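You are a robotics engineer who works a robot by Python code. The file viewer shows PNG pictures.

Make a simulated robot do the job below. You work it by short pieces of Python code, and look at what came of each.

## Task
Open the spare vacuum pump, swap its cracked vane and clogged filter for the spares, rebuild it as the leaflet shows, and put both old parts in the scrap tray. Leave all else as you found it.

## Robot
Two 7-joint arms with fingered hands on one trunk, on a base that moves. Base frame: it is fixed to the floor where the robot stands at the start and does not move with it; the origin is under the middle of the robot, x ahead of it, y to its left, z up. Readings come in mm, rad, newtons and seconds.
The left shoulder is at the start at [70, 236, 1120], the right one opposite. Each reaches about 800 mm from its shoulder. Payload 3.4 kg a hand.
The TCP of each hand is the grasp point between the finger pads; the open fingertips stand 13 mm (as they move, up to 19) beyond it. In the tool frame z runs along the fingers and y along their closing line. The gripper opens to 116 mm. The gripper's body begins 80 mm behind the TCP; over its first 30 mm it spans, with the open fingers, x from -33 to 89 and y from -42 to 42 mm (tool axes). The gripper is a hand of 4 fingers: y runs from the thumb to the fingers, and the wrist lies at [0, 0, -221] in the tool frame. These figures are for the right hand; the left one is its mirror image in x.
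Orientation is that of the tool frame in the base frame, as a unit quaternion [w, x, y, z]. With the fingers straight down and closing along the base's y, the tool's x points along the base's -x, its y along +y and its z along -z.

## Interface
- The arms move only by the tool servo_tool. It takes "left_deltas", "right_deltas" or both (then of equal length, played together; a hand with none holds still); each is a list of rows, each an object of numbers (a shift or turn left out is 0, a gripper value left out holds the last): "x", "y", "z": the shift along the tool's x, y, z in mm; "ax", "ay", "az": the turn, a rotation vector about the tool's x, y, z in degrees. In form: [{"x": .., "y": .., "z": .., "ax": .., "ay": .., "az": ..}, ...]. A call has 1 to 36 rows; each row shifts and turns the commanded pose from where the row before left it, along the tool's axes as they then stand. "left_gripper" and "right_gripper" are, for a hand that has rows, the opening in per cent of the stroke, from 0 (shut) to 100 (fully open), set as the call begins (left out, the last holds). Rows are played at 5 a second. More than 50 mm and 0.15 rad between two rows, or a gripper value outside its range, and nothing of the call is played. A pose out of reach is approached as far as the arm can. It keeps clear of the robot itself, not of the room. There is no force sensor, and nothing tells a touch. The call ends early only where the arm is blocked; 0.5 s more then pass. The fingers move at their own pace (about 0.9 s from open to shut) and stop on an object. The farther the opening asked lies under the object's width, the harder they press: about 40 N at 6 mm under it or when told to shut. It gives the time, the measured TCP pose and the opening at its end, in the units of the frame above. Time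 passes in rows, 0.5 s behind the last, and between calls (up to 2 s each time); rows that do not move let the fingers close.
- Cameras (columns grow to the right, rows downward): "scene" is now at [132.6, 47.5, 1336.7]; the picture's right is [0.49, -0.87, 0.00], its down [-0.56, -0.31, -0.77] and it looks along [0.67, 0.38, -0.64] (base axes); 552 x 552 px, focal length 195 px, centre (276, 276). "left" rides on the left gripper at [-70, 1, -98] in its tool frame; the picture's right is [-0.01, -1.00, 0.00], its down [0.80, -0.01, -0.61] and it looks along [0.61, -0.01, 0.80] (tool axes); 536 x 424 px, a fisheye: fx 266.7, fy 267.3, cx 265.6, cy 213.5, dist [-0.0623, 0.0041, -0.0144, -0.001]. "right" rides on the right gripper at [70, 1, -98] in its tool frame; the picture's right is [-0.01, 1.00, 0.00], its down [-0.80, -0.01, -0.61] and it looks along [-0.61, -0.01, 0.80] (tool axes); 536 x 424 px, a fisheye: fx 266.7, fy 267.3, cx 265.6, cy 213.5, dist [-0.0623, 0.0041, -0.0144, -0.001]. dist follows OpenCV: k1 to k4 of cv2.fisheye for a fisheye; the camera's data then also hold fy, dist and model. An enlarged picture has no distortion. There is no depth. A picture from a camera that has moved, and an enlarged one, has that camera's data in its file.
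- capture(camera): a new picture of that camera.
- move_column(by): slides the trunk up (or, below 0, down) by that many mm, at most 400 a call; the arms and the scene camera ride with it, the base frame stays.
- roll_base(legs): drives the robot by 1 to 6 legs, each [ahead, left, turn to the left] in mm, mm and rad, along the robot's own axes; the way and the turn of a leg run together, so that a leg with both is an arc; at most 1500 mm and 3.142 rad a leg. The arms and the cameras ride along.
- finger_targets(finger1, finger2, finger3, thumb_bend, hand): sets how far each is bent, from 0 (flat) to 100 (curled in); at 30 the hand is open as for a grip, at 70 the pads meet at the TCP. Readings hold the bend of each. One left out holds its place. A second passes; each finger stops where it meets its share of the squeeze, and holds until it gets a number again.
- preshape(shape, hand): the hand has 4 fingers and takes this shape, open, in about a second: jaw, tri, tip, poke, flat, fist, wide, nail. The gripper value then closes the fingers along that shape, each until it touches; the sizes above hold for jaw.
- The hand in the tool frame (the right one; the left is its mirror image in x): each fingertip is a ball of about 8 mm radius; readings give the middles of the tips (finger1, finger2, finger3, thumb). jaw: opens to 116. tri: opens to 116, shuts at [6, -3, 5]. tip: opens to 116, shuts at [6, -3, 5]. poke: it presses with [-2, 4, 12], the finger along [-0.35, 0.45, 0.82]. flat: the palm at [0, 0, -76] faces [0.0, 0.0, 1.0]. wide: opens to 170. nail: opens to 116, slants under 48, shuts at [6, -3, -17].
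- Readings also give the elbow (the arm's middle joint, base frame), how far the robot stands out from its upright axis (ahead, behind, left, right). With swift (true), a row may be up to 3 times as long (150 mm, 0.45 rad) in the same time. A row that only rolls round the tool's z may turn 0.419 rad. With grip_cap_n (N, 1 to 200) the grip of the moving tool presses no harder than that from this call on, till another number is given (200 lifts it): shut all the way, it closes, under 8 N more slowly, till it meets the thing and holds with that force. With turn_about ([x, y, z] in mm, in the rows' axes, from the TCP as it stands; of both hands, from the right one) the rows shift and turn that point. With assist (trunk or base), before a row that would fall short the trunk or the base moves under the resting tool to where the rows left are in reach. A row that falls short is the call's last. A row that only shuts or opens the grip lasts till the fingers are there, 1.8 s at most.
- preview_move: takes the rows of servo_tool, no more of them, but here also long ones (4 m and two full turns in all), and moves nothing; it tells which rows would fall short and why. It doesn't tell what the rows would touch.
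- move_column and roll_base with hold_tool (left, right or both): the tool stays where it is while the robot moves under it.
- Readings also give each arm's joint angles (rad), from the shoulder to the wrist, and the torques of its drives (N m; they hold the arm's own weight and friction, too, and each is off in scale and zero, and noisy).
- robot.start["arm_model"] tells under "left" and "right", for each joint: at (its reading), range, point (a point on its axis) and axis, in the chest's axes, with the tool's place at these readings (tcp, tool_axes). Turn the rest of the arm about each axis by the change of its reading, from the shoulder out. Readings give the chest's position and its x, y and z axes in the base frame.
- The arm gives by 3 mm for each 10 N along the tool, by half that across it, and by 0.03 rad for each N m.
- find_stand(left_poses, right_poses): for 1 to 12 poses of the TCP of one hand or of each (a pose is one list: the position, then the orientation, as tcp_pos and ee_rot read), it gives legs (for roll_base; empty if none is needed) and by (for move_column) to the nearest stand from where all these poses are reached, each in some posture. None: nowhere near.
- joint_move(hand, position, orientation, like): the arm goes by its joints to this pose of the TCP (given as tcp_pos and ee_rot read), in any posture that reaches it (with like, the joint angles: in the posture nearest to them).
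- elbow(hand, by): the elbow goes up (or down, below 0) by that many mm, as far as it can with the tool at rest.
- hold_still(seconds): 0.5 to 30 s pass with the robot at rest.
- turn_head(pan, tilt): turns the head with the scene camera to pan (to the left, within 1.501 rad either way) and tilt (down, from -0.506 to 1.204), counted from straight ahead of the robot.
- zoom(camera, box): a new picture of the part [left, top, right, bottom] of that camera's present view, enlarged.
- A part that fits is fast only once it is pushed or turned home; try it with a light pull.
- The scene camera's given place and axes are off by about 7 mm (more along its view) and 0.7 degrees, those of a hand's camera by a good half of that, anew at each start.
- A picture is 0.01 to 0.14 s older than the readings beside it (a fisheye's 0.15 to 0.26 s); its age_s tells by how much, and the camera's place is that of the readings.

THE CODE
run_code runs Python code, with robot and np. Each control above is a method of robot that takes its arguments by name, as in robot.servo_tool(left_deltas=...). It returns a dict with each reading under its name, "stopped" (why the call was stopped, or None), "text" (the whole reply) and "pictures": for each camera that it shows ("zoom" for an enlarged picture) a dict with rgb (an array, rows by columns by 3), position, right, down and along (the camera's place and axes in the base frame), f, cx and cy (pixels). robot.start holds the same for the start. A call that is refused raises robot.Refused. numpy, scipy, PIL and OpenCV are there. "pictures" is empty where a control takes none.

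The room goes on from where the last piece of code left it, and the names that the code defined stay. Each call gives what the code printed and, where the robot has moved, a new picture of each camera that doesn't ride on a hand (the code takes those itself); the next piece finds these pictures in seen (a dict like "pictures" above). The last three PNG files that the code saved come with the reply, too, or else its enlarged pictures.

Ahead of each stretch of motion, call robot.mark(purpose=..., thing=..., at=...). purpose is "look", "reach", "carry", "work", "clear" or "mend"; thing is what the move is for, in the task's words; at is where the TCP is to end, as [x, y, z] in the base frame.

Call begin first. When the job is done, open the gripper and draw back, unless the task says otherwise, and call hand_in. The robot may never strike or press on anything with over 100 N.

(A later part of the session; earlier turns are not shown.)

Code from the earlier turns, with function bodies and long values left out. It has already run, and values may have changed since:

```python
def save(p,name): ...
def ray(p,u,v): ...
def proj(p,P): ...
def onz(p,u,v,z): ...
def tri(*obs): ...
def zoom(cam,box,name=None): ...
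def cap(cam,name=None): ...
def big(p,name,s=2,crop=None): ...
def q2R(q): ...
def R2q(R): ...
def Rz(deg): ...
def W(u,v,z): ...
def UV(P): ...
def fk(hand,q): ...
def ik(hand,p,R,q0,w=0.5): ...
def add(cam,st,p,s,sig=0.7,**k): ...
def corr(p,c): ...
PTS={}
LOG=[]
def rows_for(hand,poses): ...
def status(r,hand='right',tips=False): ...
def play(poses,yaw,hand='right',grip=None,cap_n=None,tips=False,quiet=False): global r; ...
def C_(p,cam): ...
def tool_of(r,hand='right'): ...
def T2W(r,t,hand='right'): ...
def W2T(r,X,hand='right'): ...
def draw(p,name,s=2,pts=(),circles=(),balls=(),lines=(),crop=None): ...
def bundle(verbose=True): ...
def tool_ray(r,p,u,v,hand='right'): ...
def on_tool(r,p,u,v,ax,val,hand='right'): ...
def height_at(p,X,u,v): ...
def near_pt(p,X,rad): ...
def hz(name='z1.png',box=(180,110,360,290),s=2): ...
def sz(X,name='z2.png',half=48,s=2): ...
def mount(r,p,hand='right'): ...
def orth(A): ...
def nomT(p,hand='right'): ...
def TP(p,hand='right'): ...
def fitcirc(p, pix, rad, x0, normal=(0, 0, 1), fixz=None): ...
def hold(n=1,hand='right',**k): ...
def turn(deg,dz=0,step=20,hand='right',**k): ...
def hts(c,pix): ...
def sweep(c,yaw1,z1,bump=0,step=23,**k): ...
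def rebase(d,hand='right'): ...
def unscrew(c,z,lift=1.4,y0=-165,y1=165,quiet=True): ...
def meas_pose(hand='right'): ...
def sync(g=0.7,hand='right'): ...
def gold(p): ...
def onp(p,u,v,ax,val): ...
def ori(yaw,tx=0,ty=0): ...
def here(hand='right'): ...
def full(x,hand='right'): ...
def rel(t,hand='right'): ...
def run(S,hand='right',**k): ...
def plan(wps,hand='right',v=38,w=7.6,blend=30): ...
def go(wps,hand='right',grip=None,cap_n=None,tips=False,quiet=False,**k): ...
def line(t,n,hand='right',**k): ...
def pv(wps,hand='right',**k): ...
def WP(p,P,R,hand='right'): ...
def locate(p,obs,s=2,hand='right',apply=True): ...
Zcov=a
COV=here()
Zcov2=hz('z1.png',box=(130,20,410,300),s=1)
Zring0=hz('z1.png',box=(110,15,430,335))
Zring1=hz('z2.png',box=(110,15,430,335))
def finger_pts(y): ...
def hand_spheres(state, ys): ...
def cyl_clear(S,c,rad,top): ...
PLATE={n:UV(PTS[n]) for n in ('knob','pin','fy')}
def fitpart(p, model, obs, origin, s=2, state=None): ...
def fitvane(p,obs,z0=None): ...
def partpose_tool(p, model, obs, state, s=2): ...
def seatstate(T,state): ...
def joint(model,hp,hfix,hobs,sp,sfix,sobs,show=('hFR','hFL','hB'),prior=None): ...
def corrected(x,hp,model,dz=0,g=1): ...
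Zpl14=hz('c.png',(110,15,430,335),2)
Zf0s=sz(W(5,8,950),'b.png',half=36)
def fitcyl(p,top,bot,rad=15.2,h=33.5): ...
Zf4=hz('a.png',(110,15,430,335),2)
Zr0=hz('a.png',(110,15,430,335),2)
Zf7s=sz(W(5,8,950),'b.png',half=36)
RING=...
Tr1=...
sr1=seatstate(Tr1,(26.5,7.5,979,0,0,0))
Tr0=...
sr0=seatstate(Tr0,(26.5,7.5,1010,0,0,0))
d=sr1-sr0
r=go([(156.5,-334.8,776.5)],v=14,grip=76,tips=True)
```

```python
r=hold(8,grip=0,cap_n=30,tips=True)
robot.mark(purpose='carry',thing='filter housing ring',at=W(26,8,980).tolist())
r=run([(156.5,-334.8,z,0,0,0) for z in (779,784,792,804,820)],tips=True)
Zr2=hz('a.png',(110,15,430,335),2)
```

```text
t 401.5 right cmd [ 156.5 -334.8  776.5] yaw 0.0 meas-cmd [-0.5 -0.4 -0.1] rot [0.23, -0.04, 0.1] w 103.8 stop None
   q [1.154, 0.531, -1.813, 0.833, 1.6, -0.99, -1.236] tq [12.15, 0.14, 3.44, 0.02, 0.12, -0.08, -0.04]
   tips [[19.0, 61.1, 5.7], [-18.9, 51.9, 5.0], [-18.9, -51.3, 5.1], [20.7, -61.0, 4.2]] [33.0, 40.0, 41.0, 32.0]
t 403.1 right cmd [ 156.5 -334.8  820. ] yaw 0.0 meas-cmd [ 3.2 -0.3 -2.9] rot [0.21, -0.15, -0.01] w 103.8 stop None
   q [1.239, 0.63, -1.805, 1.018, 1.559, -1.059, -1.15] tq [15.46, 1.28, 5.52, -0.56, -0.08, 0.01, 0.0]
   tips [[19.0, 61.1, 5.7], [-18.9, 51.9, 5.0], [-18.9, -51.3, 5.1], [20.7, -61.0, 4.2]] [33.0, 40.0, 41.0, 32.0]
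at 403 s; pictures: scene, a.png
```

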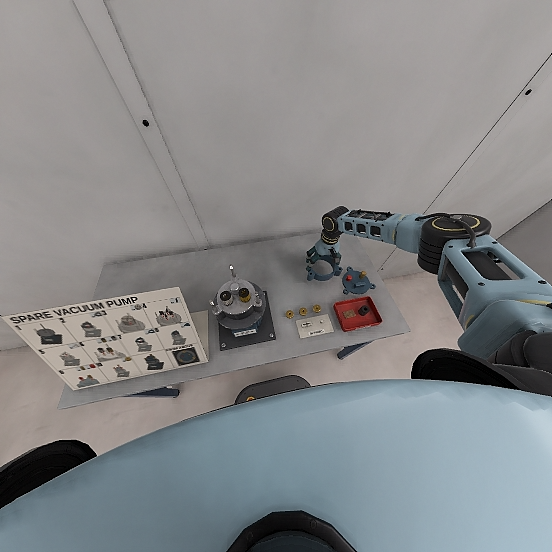

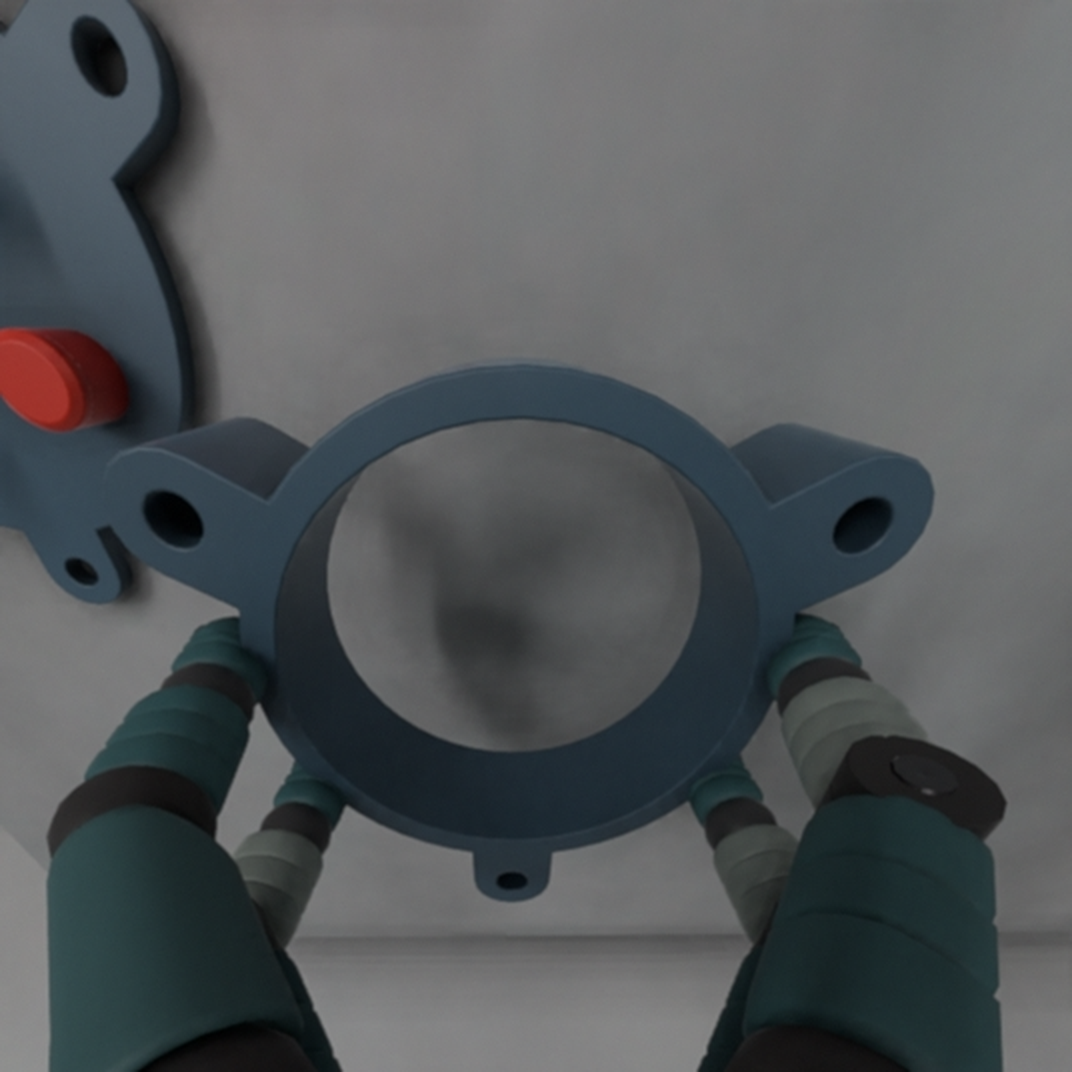

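```python
Tr2=partpose_tool(Zr2,RING,dict(hFR=(173,518),hFL=(863,524),hB=(511,881),cR=(269,501),cL=(772,506)),(26.5,7.5,979,0,0,0)); s2=seatstate(Tr2,(26.5,7.5,979,0,0,0))
a=s2[3:]*[1,0.7,0.7]; t=s2[:2]-[0.3,0.3]
r=go([(110,-290,960,0,0,0),(70,-190,1080,*a),(*t,1080),(*t,1059)],blend=42,v=36,quiet=True)
r=go([(*t,1046)],v=8,tips=True)
Zr3=hz('a.png',(110,15,430,335),2)
Zr3s=sz(W(5,8,1005),'b.png',half=40)
```

```text
res [-0.3 -0.1  0.2  0.1  0.4 -0.   0.2 -0.1 -0.4  0.1]
  seat state [26.06, 7.53, 980.52, 0.98, -0.26, 0.15]
t 409.2 right cmd [  25.8    7.2 1046. ] yaw 1.0 meas-cmd [ 0.5  1.6 -0.5] rot [-0.11, 0.34, -0.18] w 103.2 stop None
   q [1.684, 0.136, -1.696, 1.573, 1.688, -1.459, -0.166] tq [12.73, -0.75, 7.55, -0.96, 0.05, 0.05, -0.11]
   tips [[19.0, 61.1, 5.7], [-18.8, 51.5, 5.1], [-19.2, -50.0, 5.0], [18.5, -61.6, 6.0]] [33.0, 40.0, 41.0, 33.0]
at 409 s; pictures: scene, a.png, b.png
```

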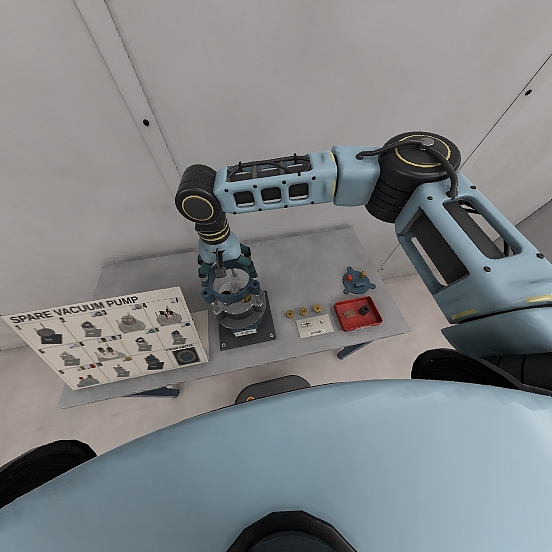

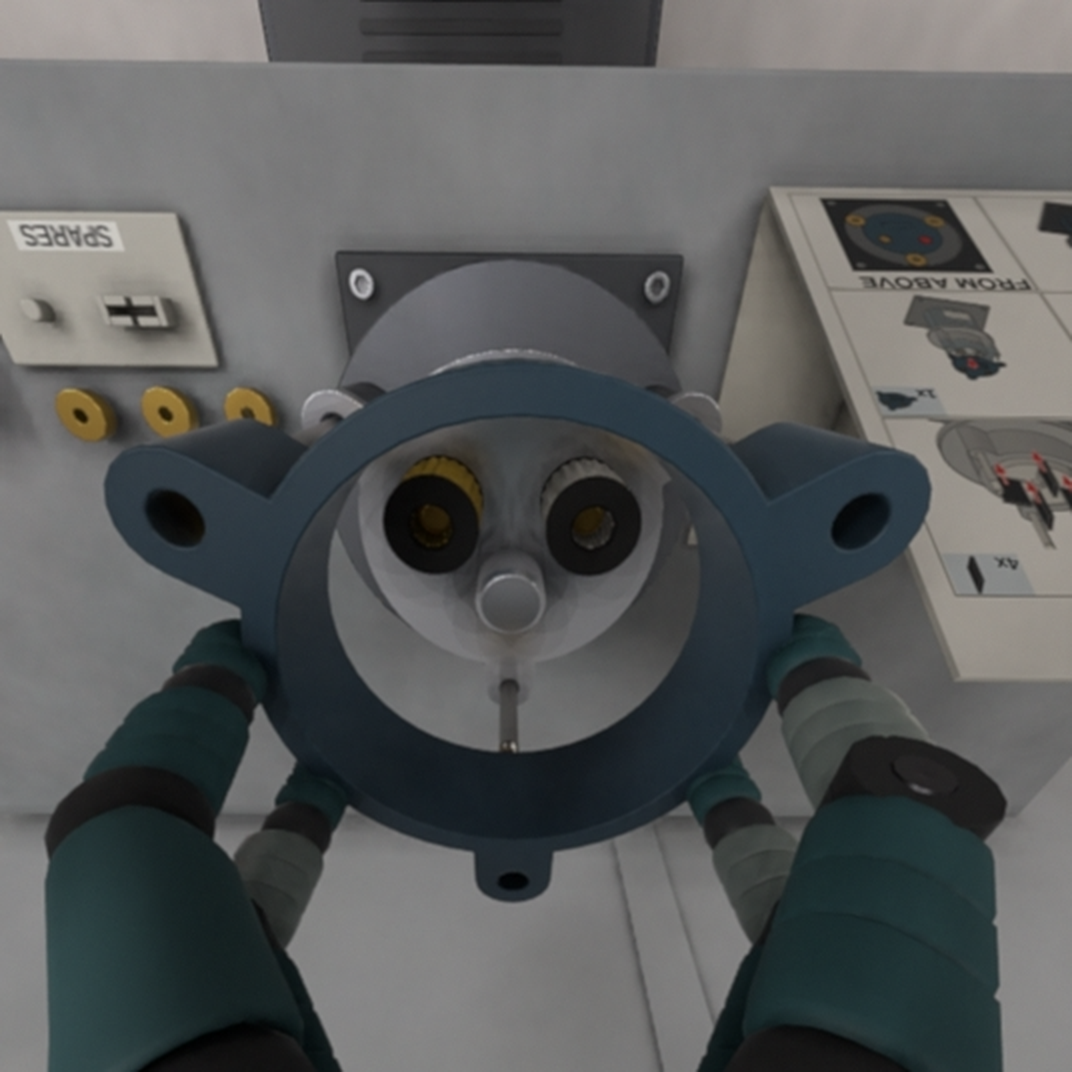

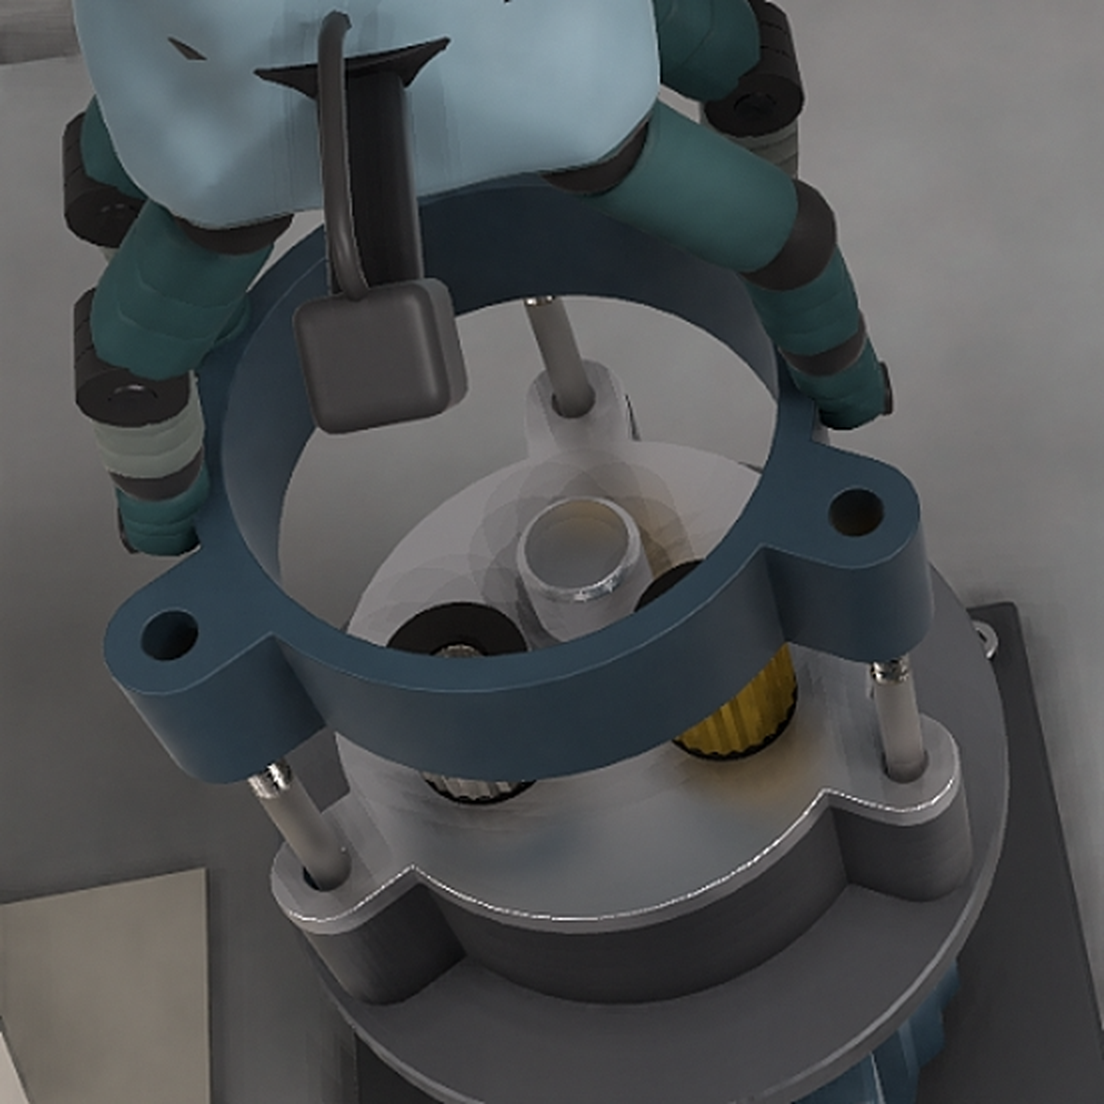

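```python
for n,k in (('plR','cR'),('plL','cL'),('kn2','knob')): PTS[n]=W(*PLATE[k])
add('scene','f7s',Zf7s,2,plR=(790,665),plL=(331,750),kn2=(514,393),sFR=(853,484),sFL=(149,612),sB=(456,59))
add('scene','f0s',Zf0s,2,plR=(790,679),plL=(332,763),kn2=(514,406),sFR=(853,496),sFL=(149,625),sB=(456,72))
add('right','pl14',Zpl14,2,plR=(256,339),plL=(734,320),kn2=(504,665),sB=(509,998),lfB=(840,92),cFL=(68,176),pFL=(726,190))
add('right','f4',Zf4,2,bFL=(452,302),bBL=(693,488),pFL=(442,256),lfB=(429,103),sFL=(512,567),cFL=(262,656),plL=(472,536))
bundle(False)
for n in ('plR','plL','kn2','sFR','sFL','sB'): print(n,UV(PTS[n]))
RING.update(gR=np.array([-26.3,-34.3,944.]),gL=np.array([-25.7,50.9,944.]),kFR=np.array([-23.5,-51.7,944.]),kFL=np.array([-22.8,68,944.]),kB=np.array([80.7,7.6,944.]))
x,hp=joint(RING,Zr3,dict(cFL=(177,213),cBL=(218,366),pFR=(336,252),pFL=(683,255),lfB=(770,187),lfT=(958,680),tFR=(80,414),bFR=(361,283),bFL=(658,286),kn2=(510,602)),dict(hFR=(175,518),hFL=(861,520),hB=(513,881),cR=(270,500),cL=(768,501)),
  Zr3s,dict(plR=(824,791),plL=(413,866),kn2=(580,547),pFR=(1015,604)),dict(hFR=(856,512),hFL=(169,635),cR=(763,544),cL=(273,636),gR=(786,641),gL=(326,726)),show=('kFR','kFL','kB'))
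```

```text
plR [-26.6 -34.1 942.7]
plL [-25.8  51.4 943. ]
kn2 [ 28.8   8.2 966.5]
sFR [ -23.3  -51.8 1003.9]
sFL [ -22.6   67.9 1003.8]
sB [  80.9    7.4 1003.8]
hand [  17.2    6.6 1046.2] vs cmd [-8.6 -0.6  0.2] res [ -8.2  -4.5   1.    6.5 -13.5  -7.2  -4.6 -70.4 -47.5 -95.   30.6  66.9  -2.1   5.4   0.9   3.7  -0.6   3.6  -0.8  -0.6  -0.8  -2.2  -7.6   5.8   2.9   6.7
  -0.5   3.6  -0.9   0.3   2.9  10.7  -0.  -12.2   7.8   7.2  -5.6 -13.8  -4.3  -9.1   1.9   4.9 -22.  -84.3   3.3 -61.4 -31.6 -56.2  63.8 250.9 -14.3  -7.2
  17.8   8.2  -9.3  -6.1  13.6   2.2 -18.3 -14.3   4.6  -4.2]
part shift [-10.15, -2.98, 63.24] turn [6.28, 2.59, -1.11]
kFR [ -36.7  -49.3 1002.6] off stud [-13.3   2.4]
kFL [ -33.4   69.6 1015.6] off stud [-10.8   1.7]
kB [  68.7    7.8 1004.3] off stud [-12.2   0.4]
at 409 s; pictures: none, as the robot has not moved
```

```python
x,hp=joint(RING,Zr3,dict(cFL=(177,213),cBL=(218,366),pFR=(336,252),pFL=(683,255),lfB=(770,187),lfT=(958,680),tFR=(80,414),bFR=(361,283),bFL=(658,286),kn2=(510,602)),dict(hFR=(175,518),hFL=(861,520),hB=(513,881),cR=(270,500),cL=(768,501)),
  Zr3s,dict(plR=(824,791),plL=(413,866),kn2=(580,547)),dict(hFR=(856,512),hFL=(169,635),cR=(763,544),cL=(273,636),gR=(786,641),gL=(326,726)),show=('kFR','kFL','kB'))
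```

```text
hand [  27.     9.  1044.4] vs cmd [ 1.2  1.8 -1.6] res [ 0.3  0.8 -0.9 -0.9 -0.5  0.3  0.1 -0.1  0.3 -0.2 -0.1 -0.  -0.7  0.   0.2 -0.9  0.5 -0.   0.  -0.  -0.2 -0.  -1.1 -1.5  0.3  0.4  0.2 -0.  -0.2  0.3 -0.4
  0.5  0.5 -0.2  0.2 -0.7  0.5  1.9  0.1  0.1 -0.1  0.3  1.1 -0.1 -0.1  0.4 -2.1 -0.9  0.4  0.   0.9  0.5 -0.8 -0.2 -0.7 -2.6 -0.7  1.7  1.9  1.2]
part shift [0.87, 1.32, 63.54] turn [0.41, -0.93, 0.5]
kFR [ -21.4  -50.4 1006.6] off stud [1.9 1.4]
kFL [ -21.8   69.3 1007.4] off stud [0.8 1.4]
kB [  82.2    9.8 1008.7] off stud [1.3 2.4]
at 409 s; pictures: none, as the robot has not moved
```

```python
t=corrected(x,hp,RING,dz=-1.2,g=0.7)
r=line(t,3)
Zr4=hz('a.png',(110,15,430,335),2)
Zr4s=sz(W(5,8,1005),'b.png',half=40)
```

```text
target [25.11, 6.21, 1044.63, 0.63, 0.09, 0.76]
t 410.5 right cmd [  25.1    6.2 1044.6] yaw 0.6 meas-cmd [-0.1  1.6 -1.2] rot [0.22, 0.03, -0.3] w 103.0 stop None
   q [1.679, 0.14, -1.696, 1.576, 1.691, -1.459, -0.157] tq [13.08, 0.3, 7.17, -0.67, -0.06, 0.13, -0.1]
at 411 s; pictures: scene, a.png, b.png
```

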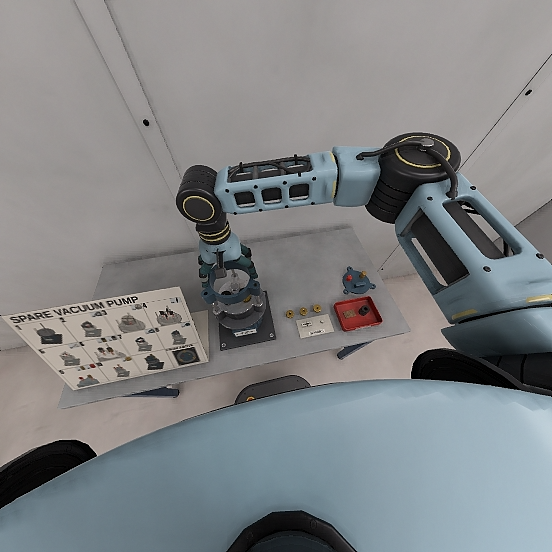

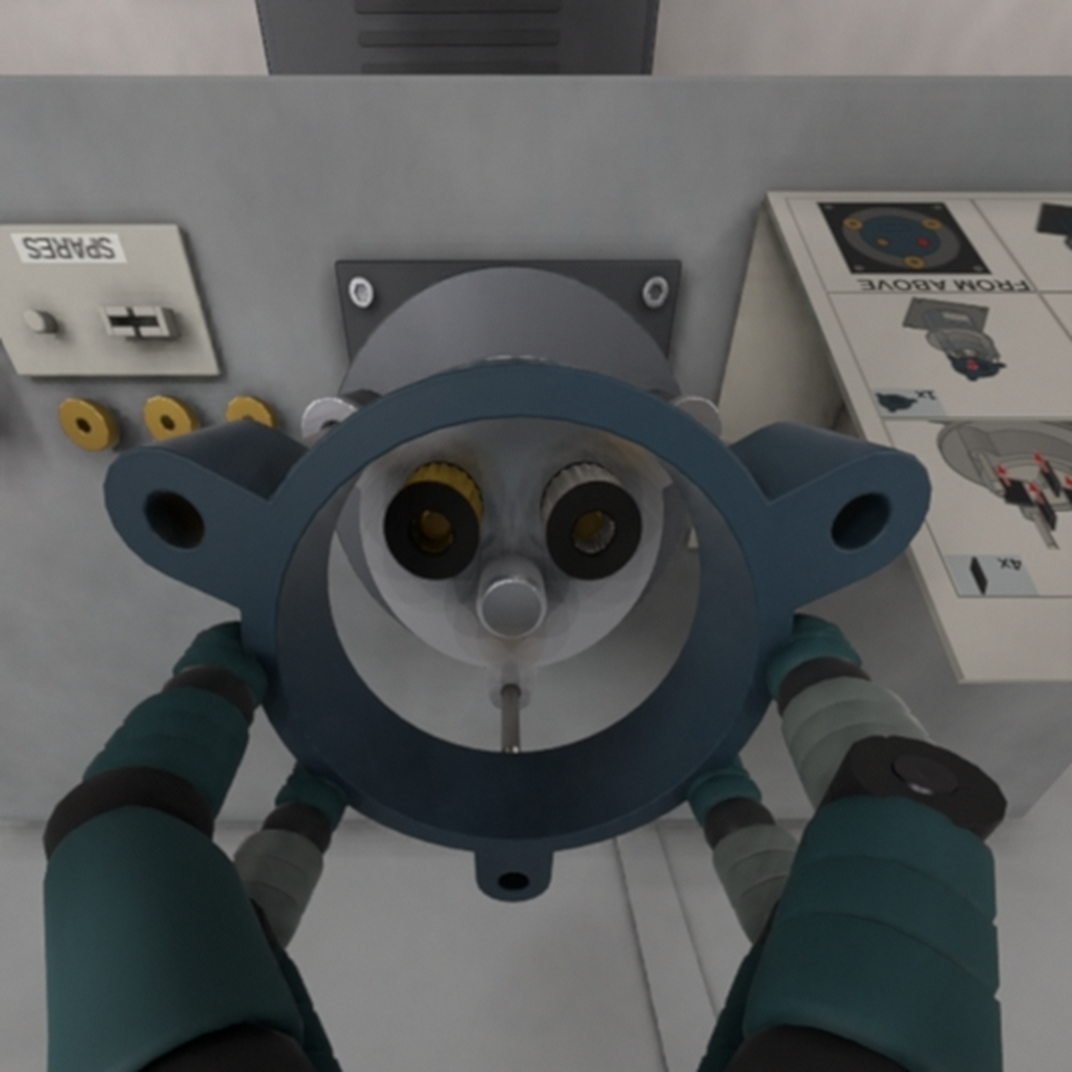

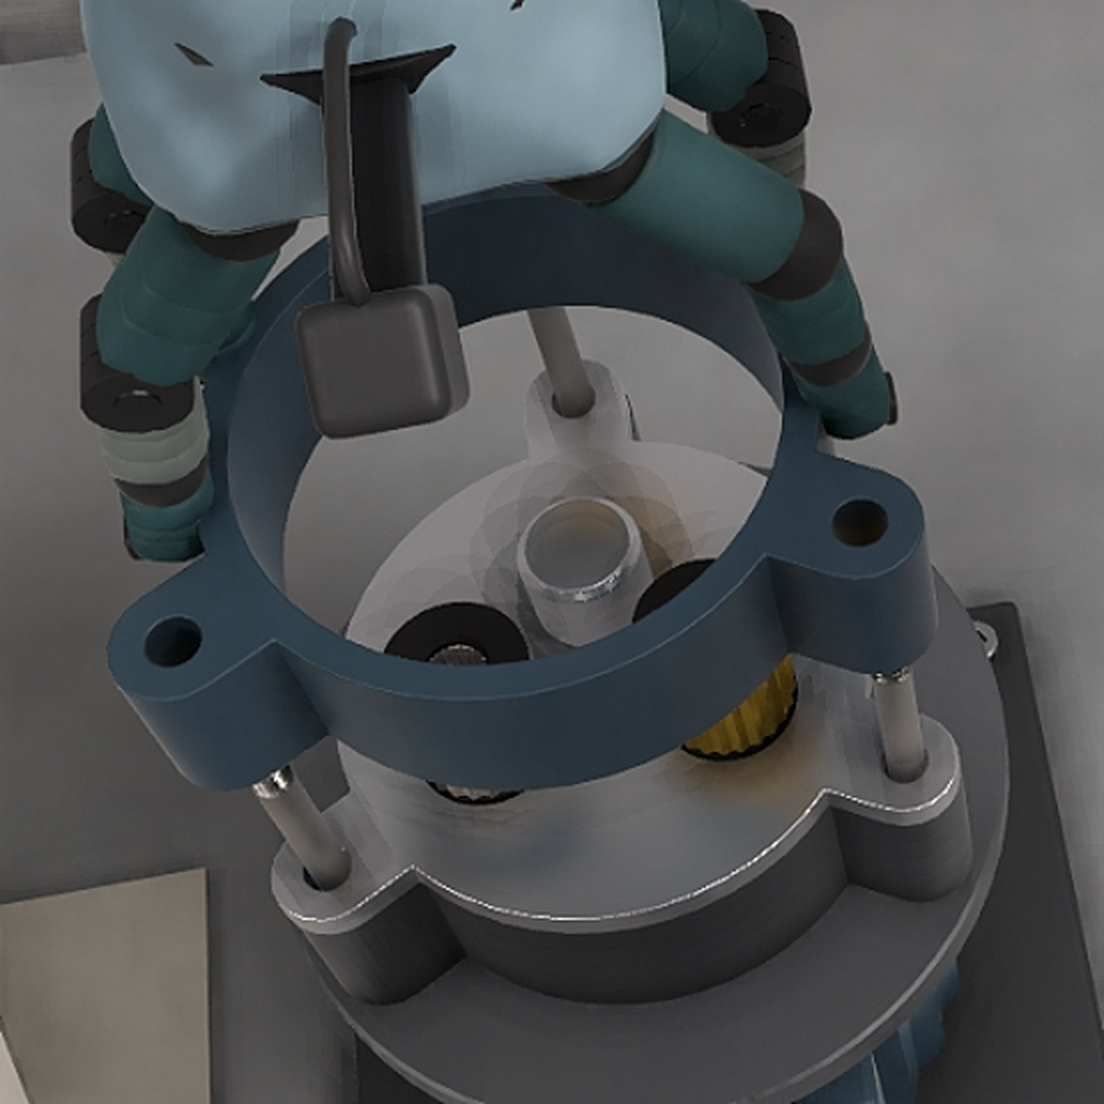

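```python
for k in ('gR','gL','kFR','kFL','kB'): RING[k][2]=943
x,hp=joint(RING,Zr4,dict(cFL=(178,224),cBL=(220,375),pFR=(336,261),pFL=(682,261),lfB=(767,192),lfT=(960,682),tFR=(82,424),bFR=(361,292),bFL=(656,292),kn2=(511,607)),dict(hFR=(175,519),hFL=(861,520),hB=(513,881),cR=(270,500),cL=(768,501)),
  Zr4s,dict(plR=(824,791),plL=(413,866),kn2=(580,547)),dict(hFR=(860,522),hFL=(173,641),cR=(766,554),cL=(275,642),gR=(788,652),gL=(329,734)),show=('kFR','kFL','kB'))
```

```text
hand [  25.6    8.5 1043.6] vs cmd [ 0.5  2.3 -1.1] res [ 0.2  0.8 -0.4 -0.4 -0.1  1.   0.1 -0.1  0.1 -0.2  0.  -0.  -0.4  0.3 -0.1 -1.   0.4  0.  -0.6 -0.5 -0.2  0.  -0.6 -1.2  1.   0.1  0.1 -0.4  0.  -0.2 -0.3
  0.9  0.7 -0.4  0.1 -0.9  0.6  2.4 -0.   0.4 -0.5  0.2  1.1 -0.2  0.   0.3 -2.  -0.9 -0.   0.1  0.1  0.1 -0.6 -0.5 -0.2 -2.5 -0.2  2.2  1.8  1.5]
part shift [-0.41, 0.86, 62.82] turn [0.62, -0.79, 0.13]
kFR [ -23.2  -50.5 1004.7] off stud [0.1 1.3]
kFL [ -22.8   69.2 1006. ] off stud [-0.2  1.4]
kB [  80.8    9.1 1006.8] off stud [-0.   1.6]
at 411 s; pictures: none, as the robot has not moved
```

```python
s=here(); r=run([(s[0]+0.2,s[1]-0.9,s[2]-d,s[3],s[4]+0.3,s[5]+0.3) for d in (0,0.5,2,4,6,8,10)],tips=True)
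Zr5=hz('a.png',(110,15,430,335),2)
Zr5s=sz(W(5,8,1005),'b.png',half=40)
```

```text
t 412.6 right cmd [  25.3    5.3 1034.6] yaw 0.6 meas-cmd [1. 1. 1.] rot [0.07, -0.19, -0.07] w 102.9 stop None
   q [1.665, 0.136, -1.709, 1.571, 1.677, -1.452, -0.161] tq [12.82, 0.72, 6.52, -0.41, 0.12, -0.23, -0.03]
   tips [[19.0, 61.1, 5.7], [-18.8, 51.5, 5.1], [-19.2, -50.0, 5.0], [18.5, -61.6, 6.0]] [33.0, 40.0, 41.0, 33.0]
at 413 s; pictures: scene, a.png, b.png
```

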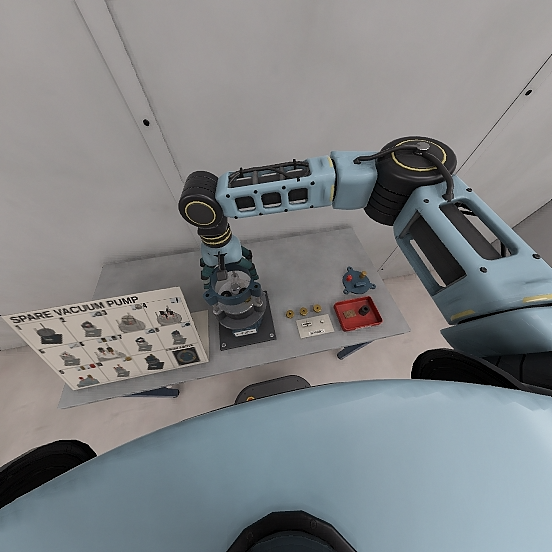

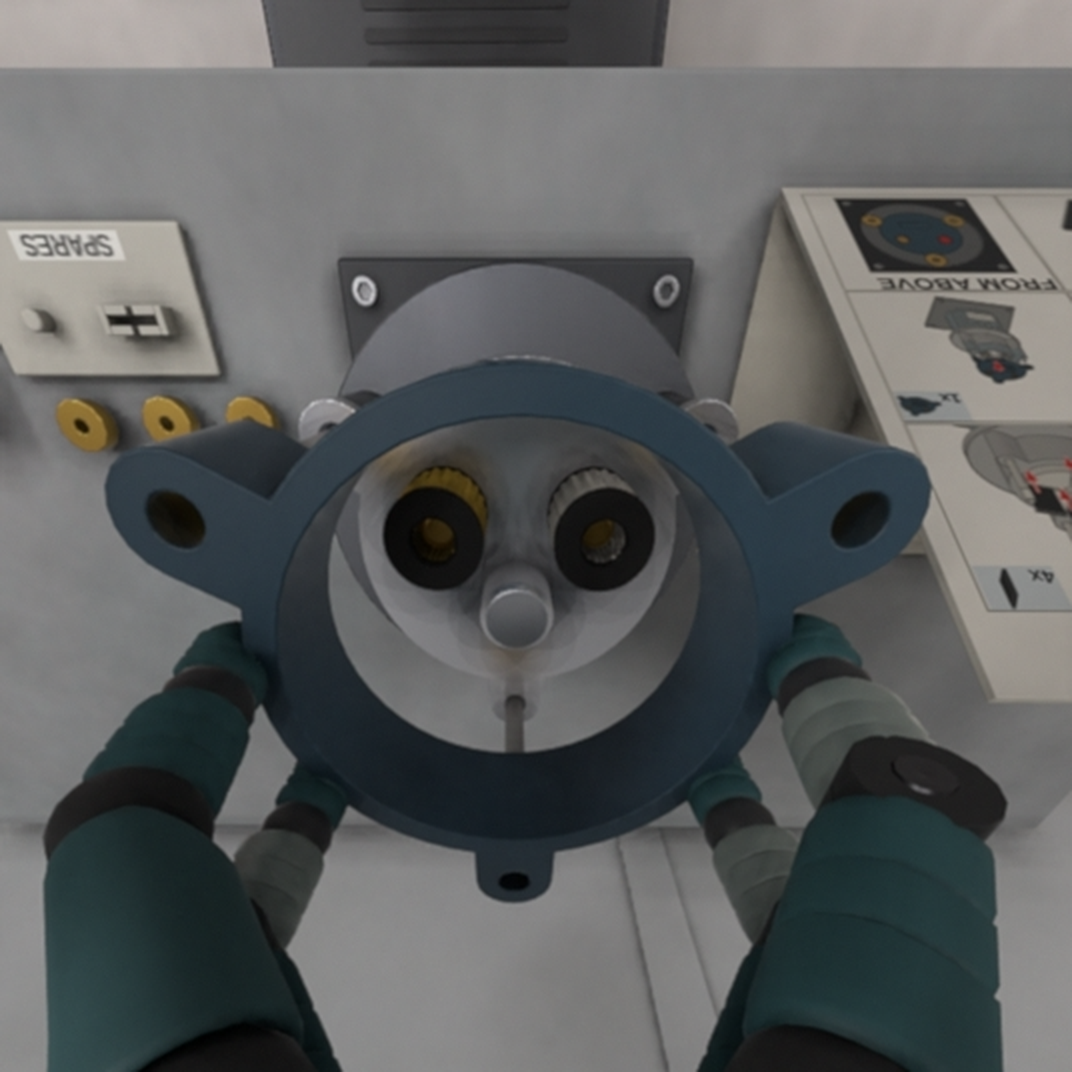

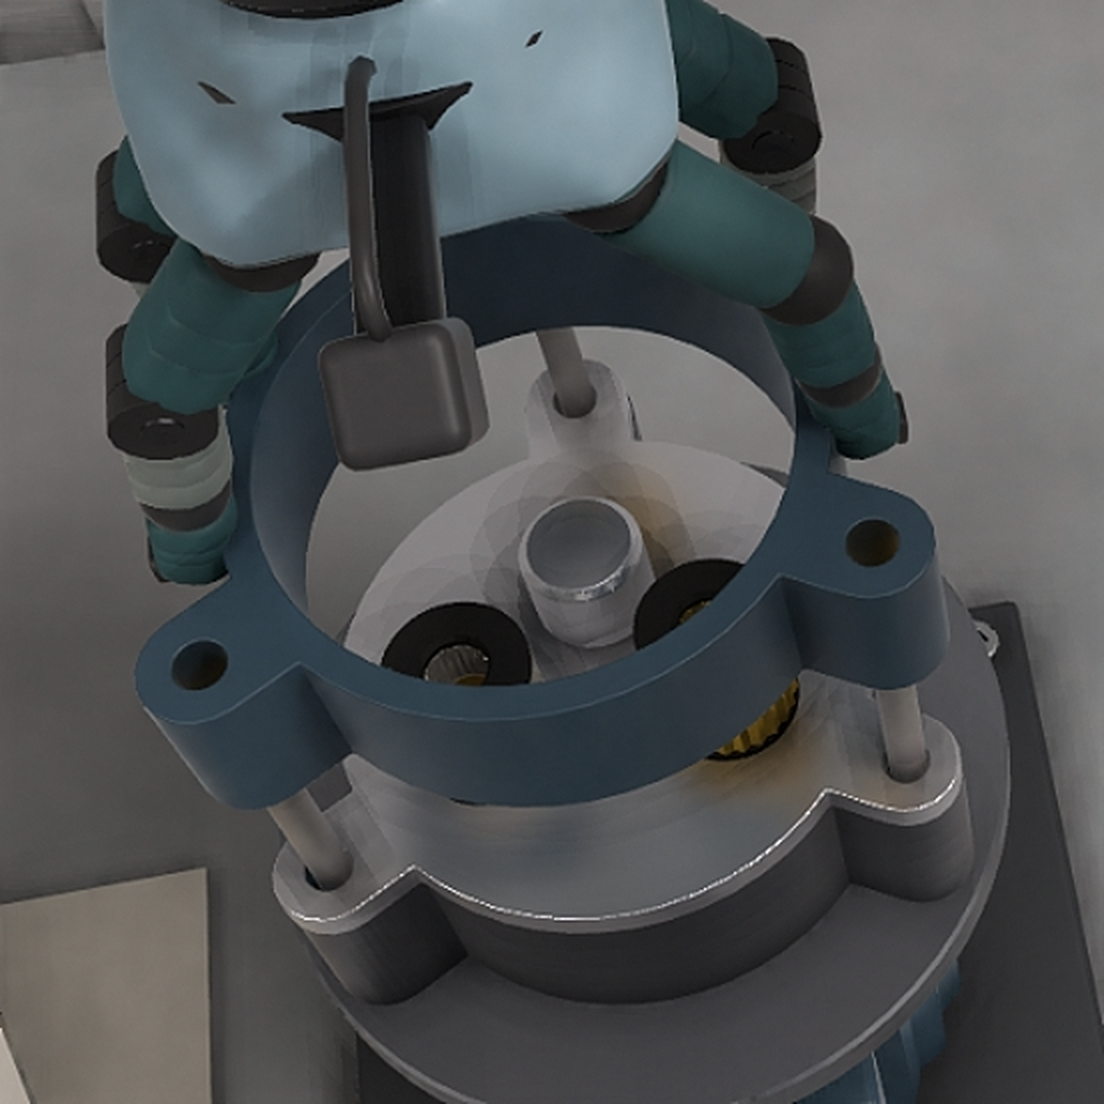

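```python
s=here(); r=run([(s[0],s[1]+0.7,z,s[3],s[4],s[5]) for z in (1031,1026,1020,1013,1006,999,993,988,984,981.5,980)],tips=True)
Zr6=hz('a.png',(110,15,430,335),2)
Zr6s=sz(W(5,8,970),'b.png',half=40)
```

```text
t 415.5 right cmd [ 25.3   6.  980. ] yaw 0.6 meas-cmd [1.5 0.5 0.4] rot [0.33, -0.0, -0.3] w 102.6 stop None
   q [1.6, 0.12, -1.794, 1.545, 1.623, -1.353, -0.166] tq [11.42, -0.16, 5.85, -0.07, 0.16, -0.49, -0.11]
   tips [[19.0, 61.1, 5.7], [-18.8, 51.5, 5.1], [-19.1, -49.2, 4.7], [18.5, -61.6, 6.0]] [32.0, 40.0, 41.0, 33.0]
at 416 s; pictures: scene, a.png, b.png
```

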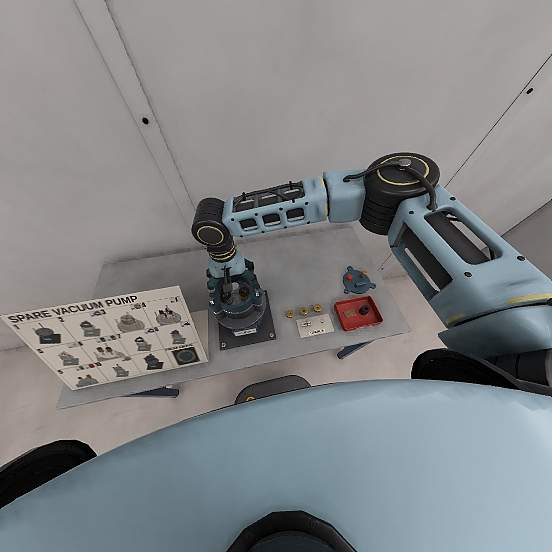

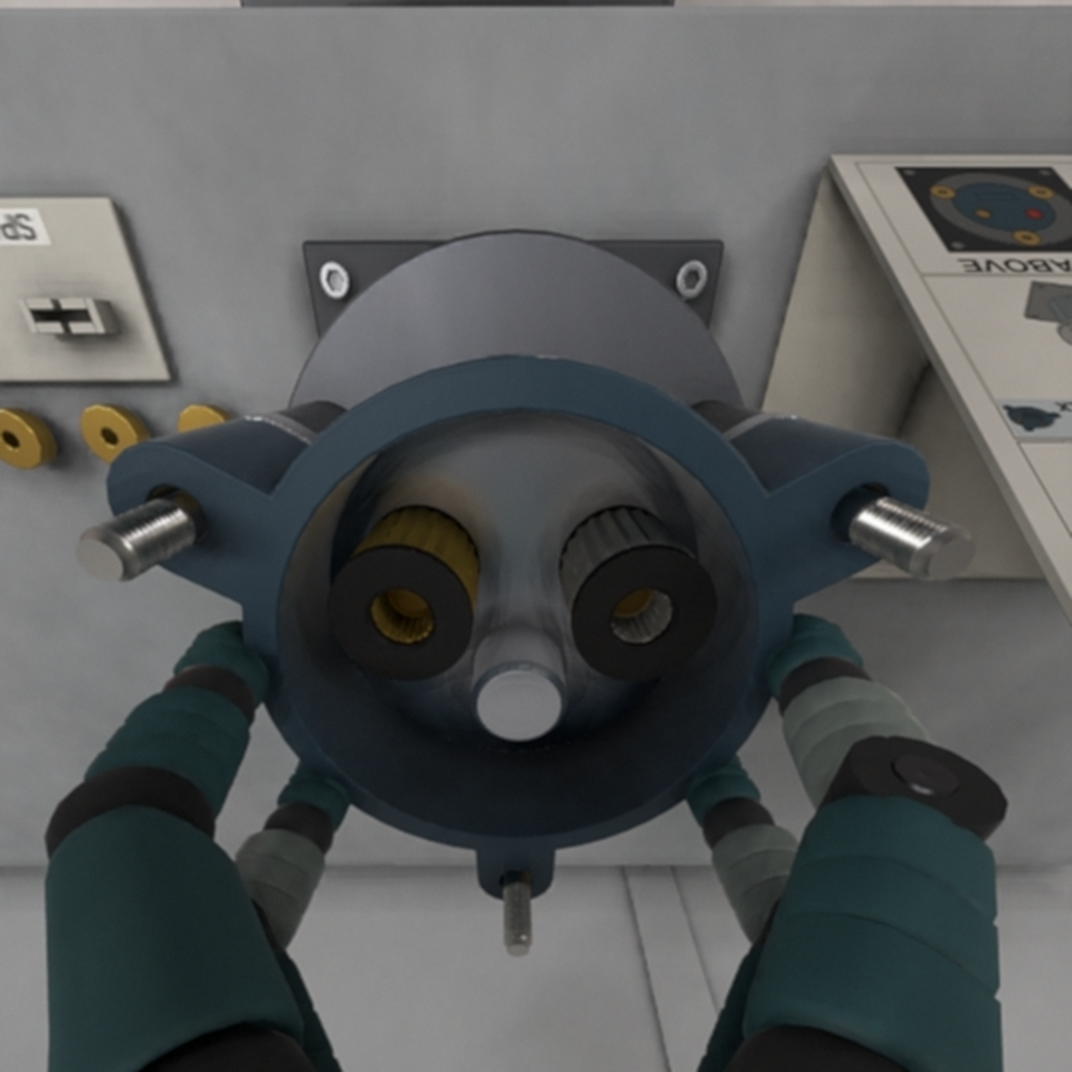

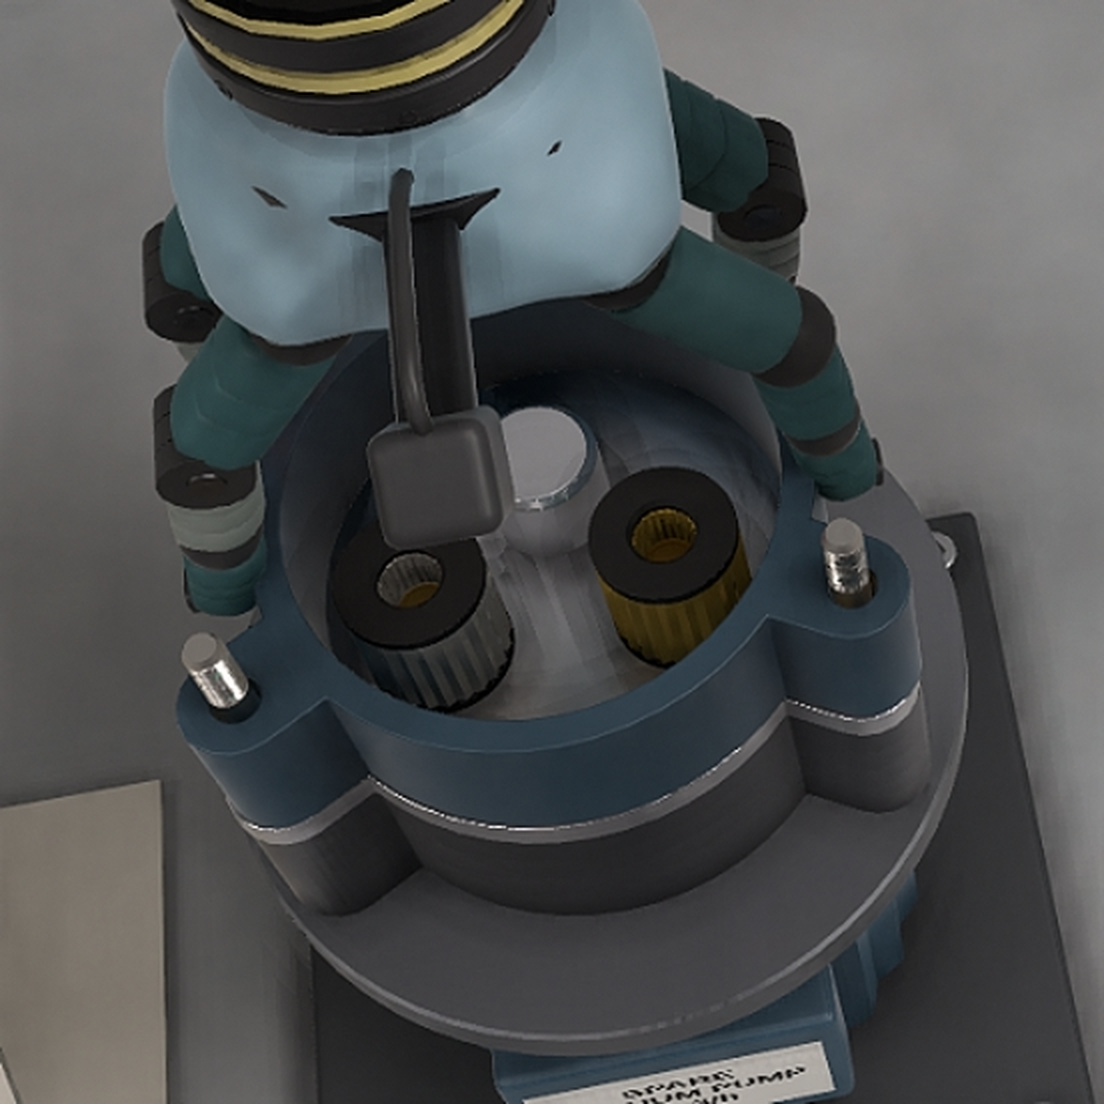

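```python
s=here(); r=run([(s[0],s[1]+0.3,z,s[3],s[4],s[5]) for z in (979,978.2)])
robot.mark(purpose='clear',thing='filter housing ring',at=W(25.5,7,1030).tolist())
r=run([(s[0],s[1]+0.5,z,s[3],s[4],s[5]) for z in (978.5,979,979.5,980,980)],grip=77,tips=True)
Zr7=hz('c.png',(110,15,430,335),2)
r=go([(25.5,7,1032,0,0,0)],v=24,quiet=True)
r=robot.preshape(shape='jaw',hand='right')
print(COV)
for e in LOG:
    u=UV(e[1])
    if u[1]<-460: print(u,e[2],e[3]['time'],e[3]['right_grip_width'],UV(np.array(e[3]['right_tcp_pos'])),e[3]['right_fingertips'],e[3]['right_joint torques'][0])
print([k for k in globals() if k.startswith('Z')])
```

```text
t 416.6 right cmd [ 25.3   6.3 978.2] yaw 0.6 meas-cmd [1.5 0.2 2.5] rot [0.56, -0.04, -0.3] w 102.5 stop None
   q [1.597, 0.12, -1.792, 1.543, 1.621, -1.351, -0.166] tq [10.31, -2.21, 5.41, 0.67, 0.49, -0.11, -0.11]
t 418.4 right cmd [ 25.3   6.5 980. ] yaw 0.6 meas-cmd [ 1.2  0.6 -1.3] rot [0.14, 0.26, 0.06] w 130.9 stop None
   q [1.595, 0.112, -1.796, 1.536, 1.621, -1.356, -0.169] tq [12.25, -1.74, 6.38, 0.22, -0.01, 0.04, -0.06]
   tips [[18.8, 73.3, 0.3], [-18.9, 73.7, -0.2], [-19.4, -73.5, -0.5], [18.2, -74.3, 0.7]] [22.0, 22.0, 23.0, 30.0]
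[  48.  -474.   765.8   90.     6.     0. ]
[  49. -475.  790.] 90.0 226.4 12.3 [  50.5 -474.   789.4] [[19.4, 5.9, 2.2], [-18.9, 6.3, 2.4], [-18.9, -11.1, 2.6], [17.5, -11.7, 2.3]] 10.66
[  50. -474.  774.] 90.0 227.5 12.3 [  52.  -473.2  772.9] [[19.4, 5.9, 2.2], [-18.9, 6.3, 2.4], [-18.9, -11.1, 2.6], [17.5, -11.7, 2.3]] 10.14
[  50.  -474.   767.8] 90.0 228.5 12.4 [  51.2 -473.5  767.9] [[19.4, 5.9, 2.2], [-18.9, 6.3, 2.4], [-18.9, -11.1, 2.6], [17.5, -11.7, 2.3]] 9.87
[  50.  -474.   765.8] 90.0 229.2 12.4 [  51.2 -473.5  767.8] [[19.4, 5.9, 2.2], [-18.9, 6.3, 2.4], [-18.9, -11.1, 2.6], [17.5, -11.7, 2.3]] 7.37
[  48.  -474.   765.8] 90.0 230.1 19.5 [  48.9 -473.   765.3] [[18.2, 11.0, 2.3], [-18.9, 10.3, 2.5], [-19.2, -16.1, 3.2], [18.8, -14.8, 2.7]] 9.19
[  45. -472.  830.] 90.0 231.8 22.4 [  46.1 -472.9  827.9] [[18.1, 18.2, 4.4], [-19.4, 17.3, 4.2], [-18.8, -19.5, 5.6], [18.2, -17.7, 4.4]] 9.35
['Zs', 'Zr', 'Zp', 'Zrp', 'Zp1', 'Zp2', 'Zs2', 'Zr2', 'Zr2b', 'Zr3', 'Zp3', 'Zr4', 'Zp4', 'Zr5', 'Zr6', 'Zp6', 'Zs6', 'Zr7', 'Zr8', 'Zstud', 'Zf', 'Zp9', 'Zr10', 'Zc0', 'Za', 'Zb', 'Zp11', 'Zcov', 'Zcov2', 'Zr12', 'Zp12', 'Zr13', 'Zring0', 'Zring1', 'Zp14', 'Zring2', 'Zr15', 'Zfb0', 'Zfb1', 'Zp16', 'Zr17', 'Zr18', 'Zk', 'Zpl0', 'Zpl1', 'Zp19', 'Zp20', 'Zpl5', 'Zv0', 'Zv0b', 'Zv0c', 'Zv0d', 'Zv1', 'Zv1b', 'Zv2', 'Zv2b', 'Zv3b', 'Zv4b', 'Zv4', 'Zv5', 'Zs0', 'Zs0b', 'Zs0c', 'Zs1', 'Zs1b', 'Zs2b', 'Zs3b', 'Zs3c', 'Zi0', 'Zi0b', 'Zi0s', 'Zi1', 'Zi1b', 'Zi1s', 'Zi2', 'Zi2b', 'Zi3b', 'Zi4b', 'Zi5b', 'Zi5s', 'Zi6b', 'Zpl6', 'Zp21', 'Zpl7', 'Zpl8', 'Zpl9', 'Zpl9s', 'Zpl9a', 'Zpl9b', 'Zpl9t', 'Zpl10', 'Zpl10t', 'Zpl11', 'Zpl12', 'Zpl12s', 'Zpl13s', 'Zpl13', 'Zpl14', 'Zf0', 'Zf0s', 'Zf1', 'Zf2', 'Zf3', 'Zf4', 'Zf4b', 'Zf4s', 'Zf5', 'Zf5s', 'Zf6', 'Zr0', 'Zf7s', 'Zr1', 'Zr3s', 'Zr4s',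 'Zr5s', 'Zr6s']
at 421 s; pictures: scene, c.png
```

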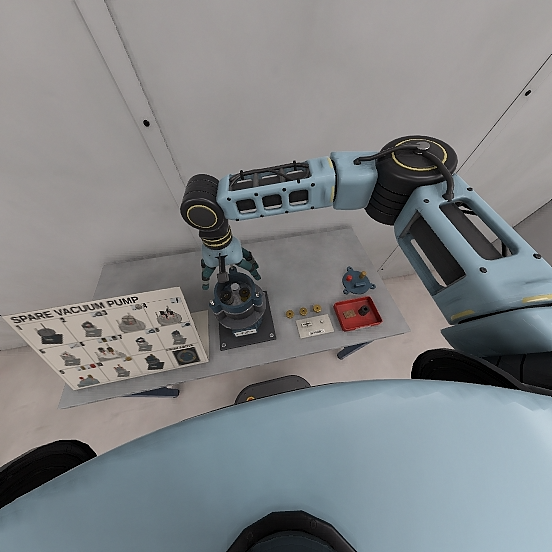

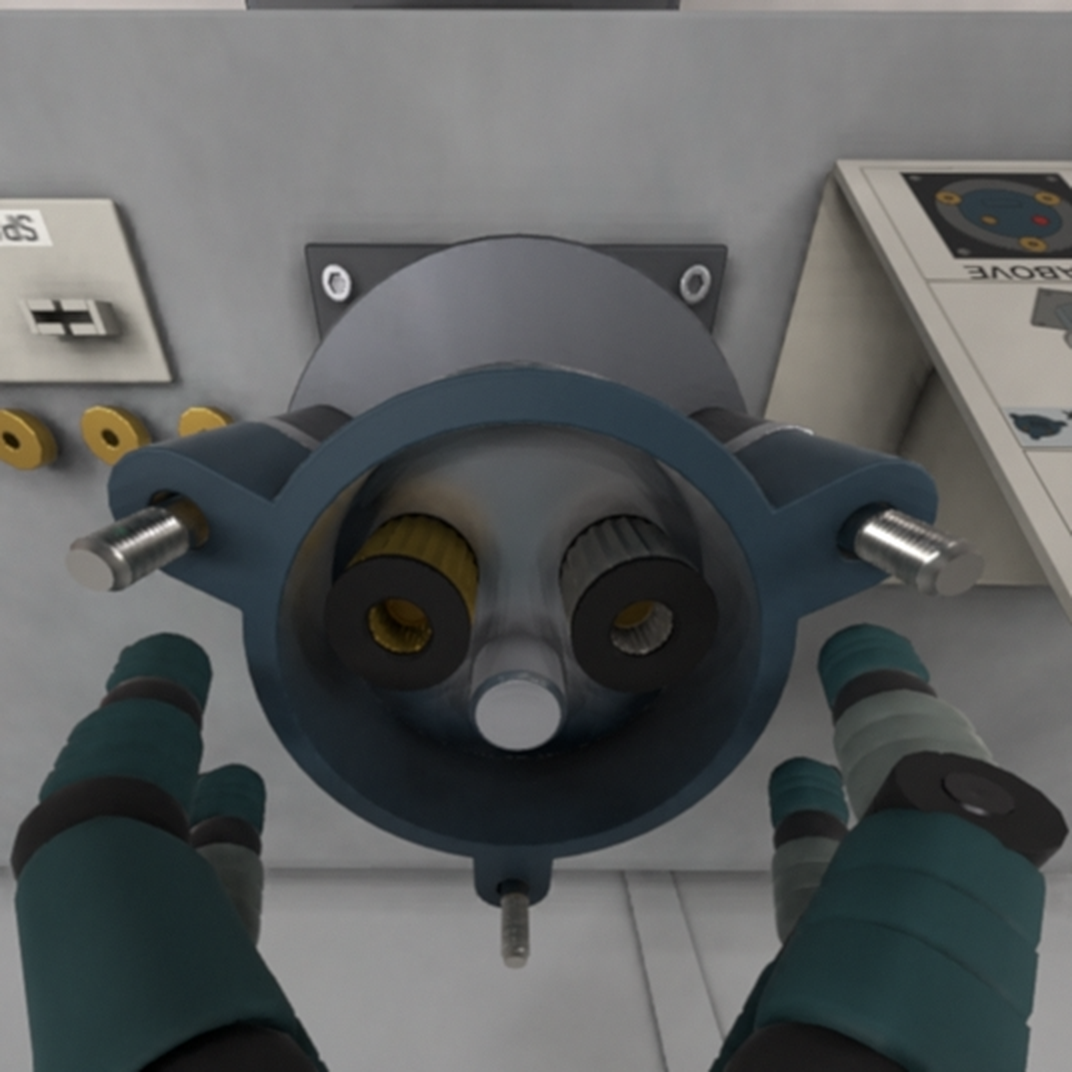

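```python
robot.mark(purpose='reach',thing='cover',at=W(49,-474,765).tolist())
r=go([(26,-5,1056,3,0,0),(35,-190,1056,35,2,0),(46.5,-474,890,88,6,0),(46.5,-474,800,90,6,0)],grip=19,blend=42,tips=True)
Zc1=hz('a.png',(110,15,430,335),2)
big(Zcov,'b.png',2); big(Zcov2,'c.png',2)
```

```text
t 426.0 right cmd [  46.5 -474.   800. ] yaw 90.0 meas-cmd [-1.2  0.8 -0.7] rot [0.05, 0.08, -0.19] w 21.9 stop None
   q [1.267, 1.18, -2.002, 1.471, 1.456, -0.752, -2.765] tq [9.38, 1.25, 4.63, 0.09, -0.21, 0.24, -0.09]
   tips [[18.9, 19.7, 3.7], [-19.2, 19.0, 4.0], [-19.7, -18.5, 3.7], [19.0, -18.9, 5.3]] [63.0, 63.0, 63.0, 62.0]
at 426 s; pictures: scene, a.png, b.png, c.png
```

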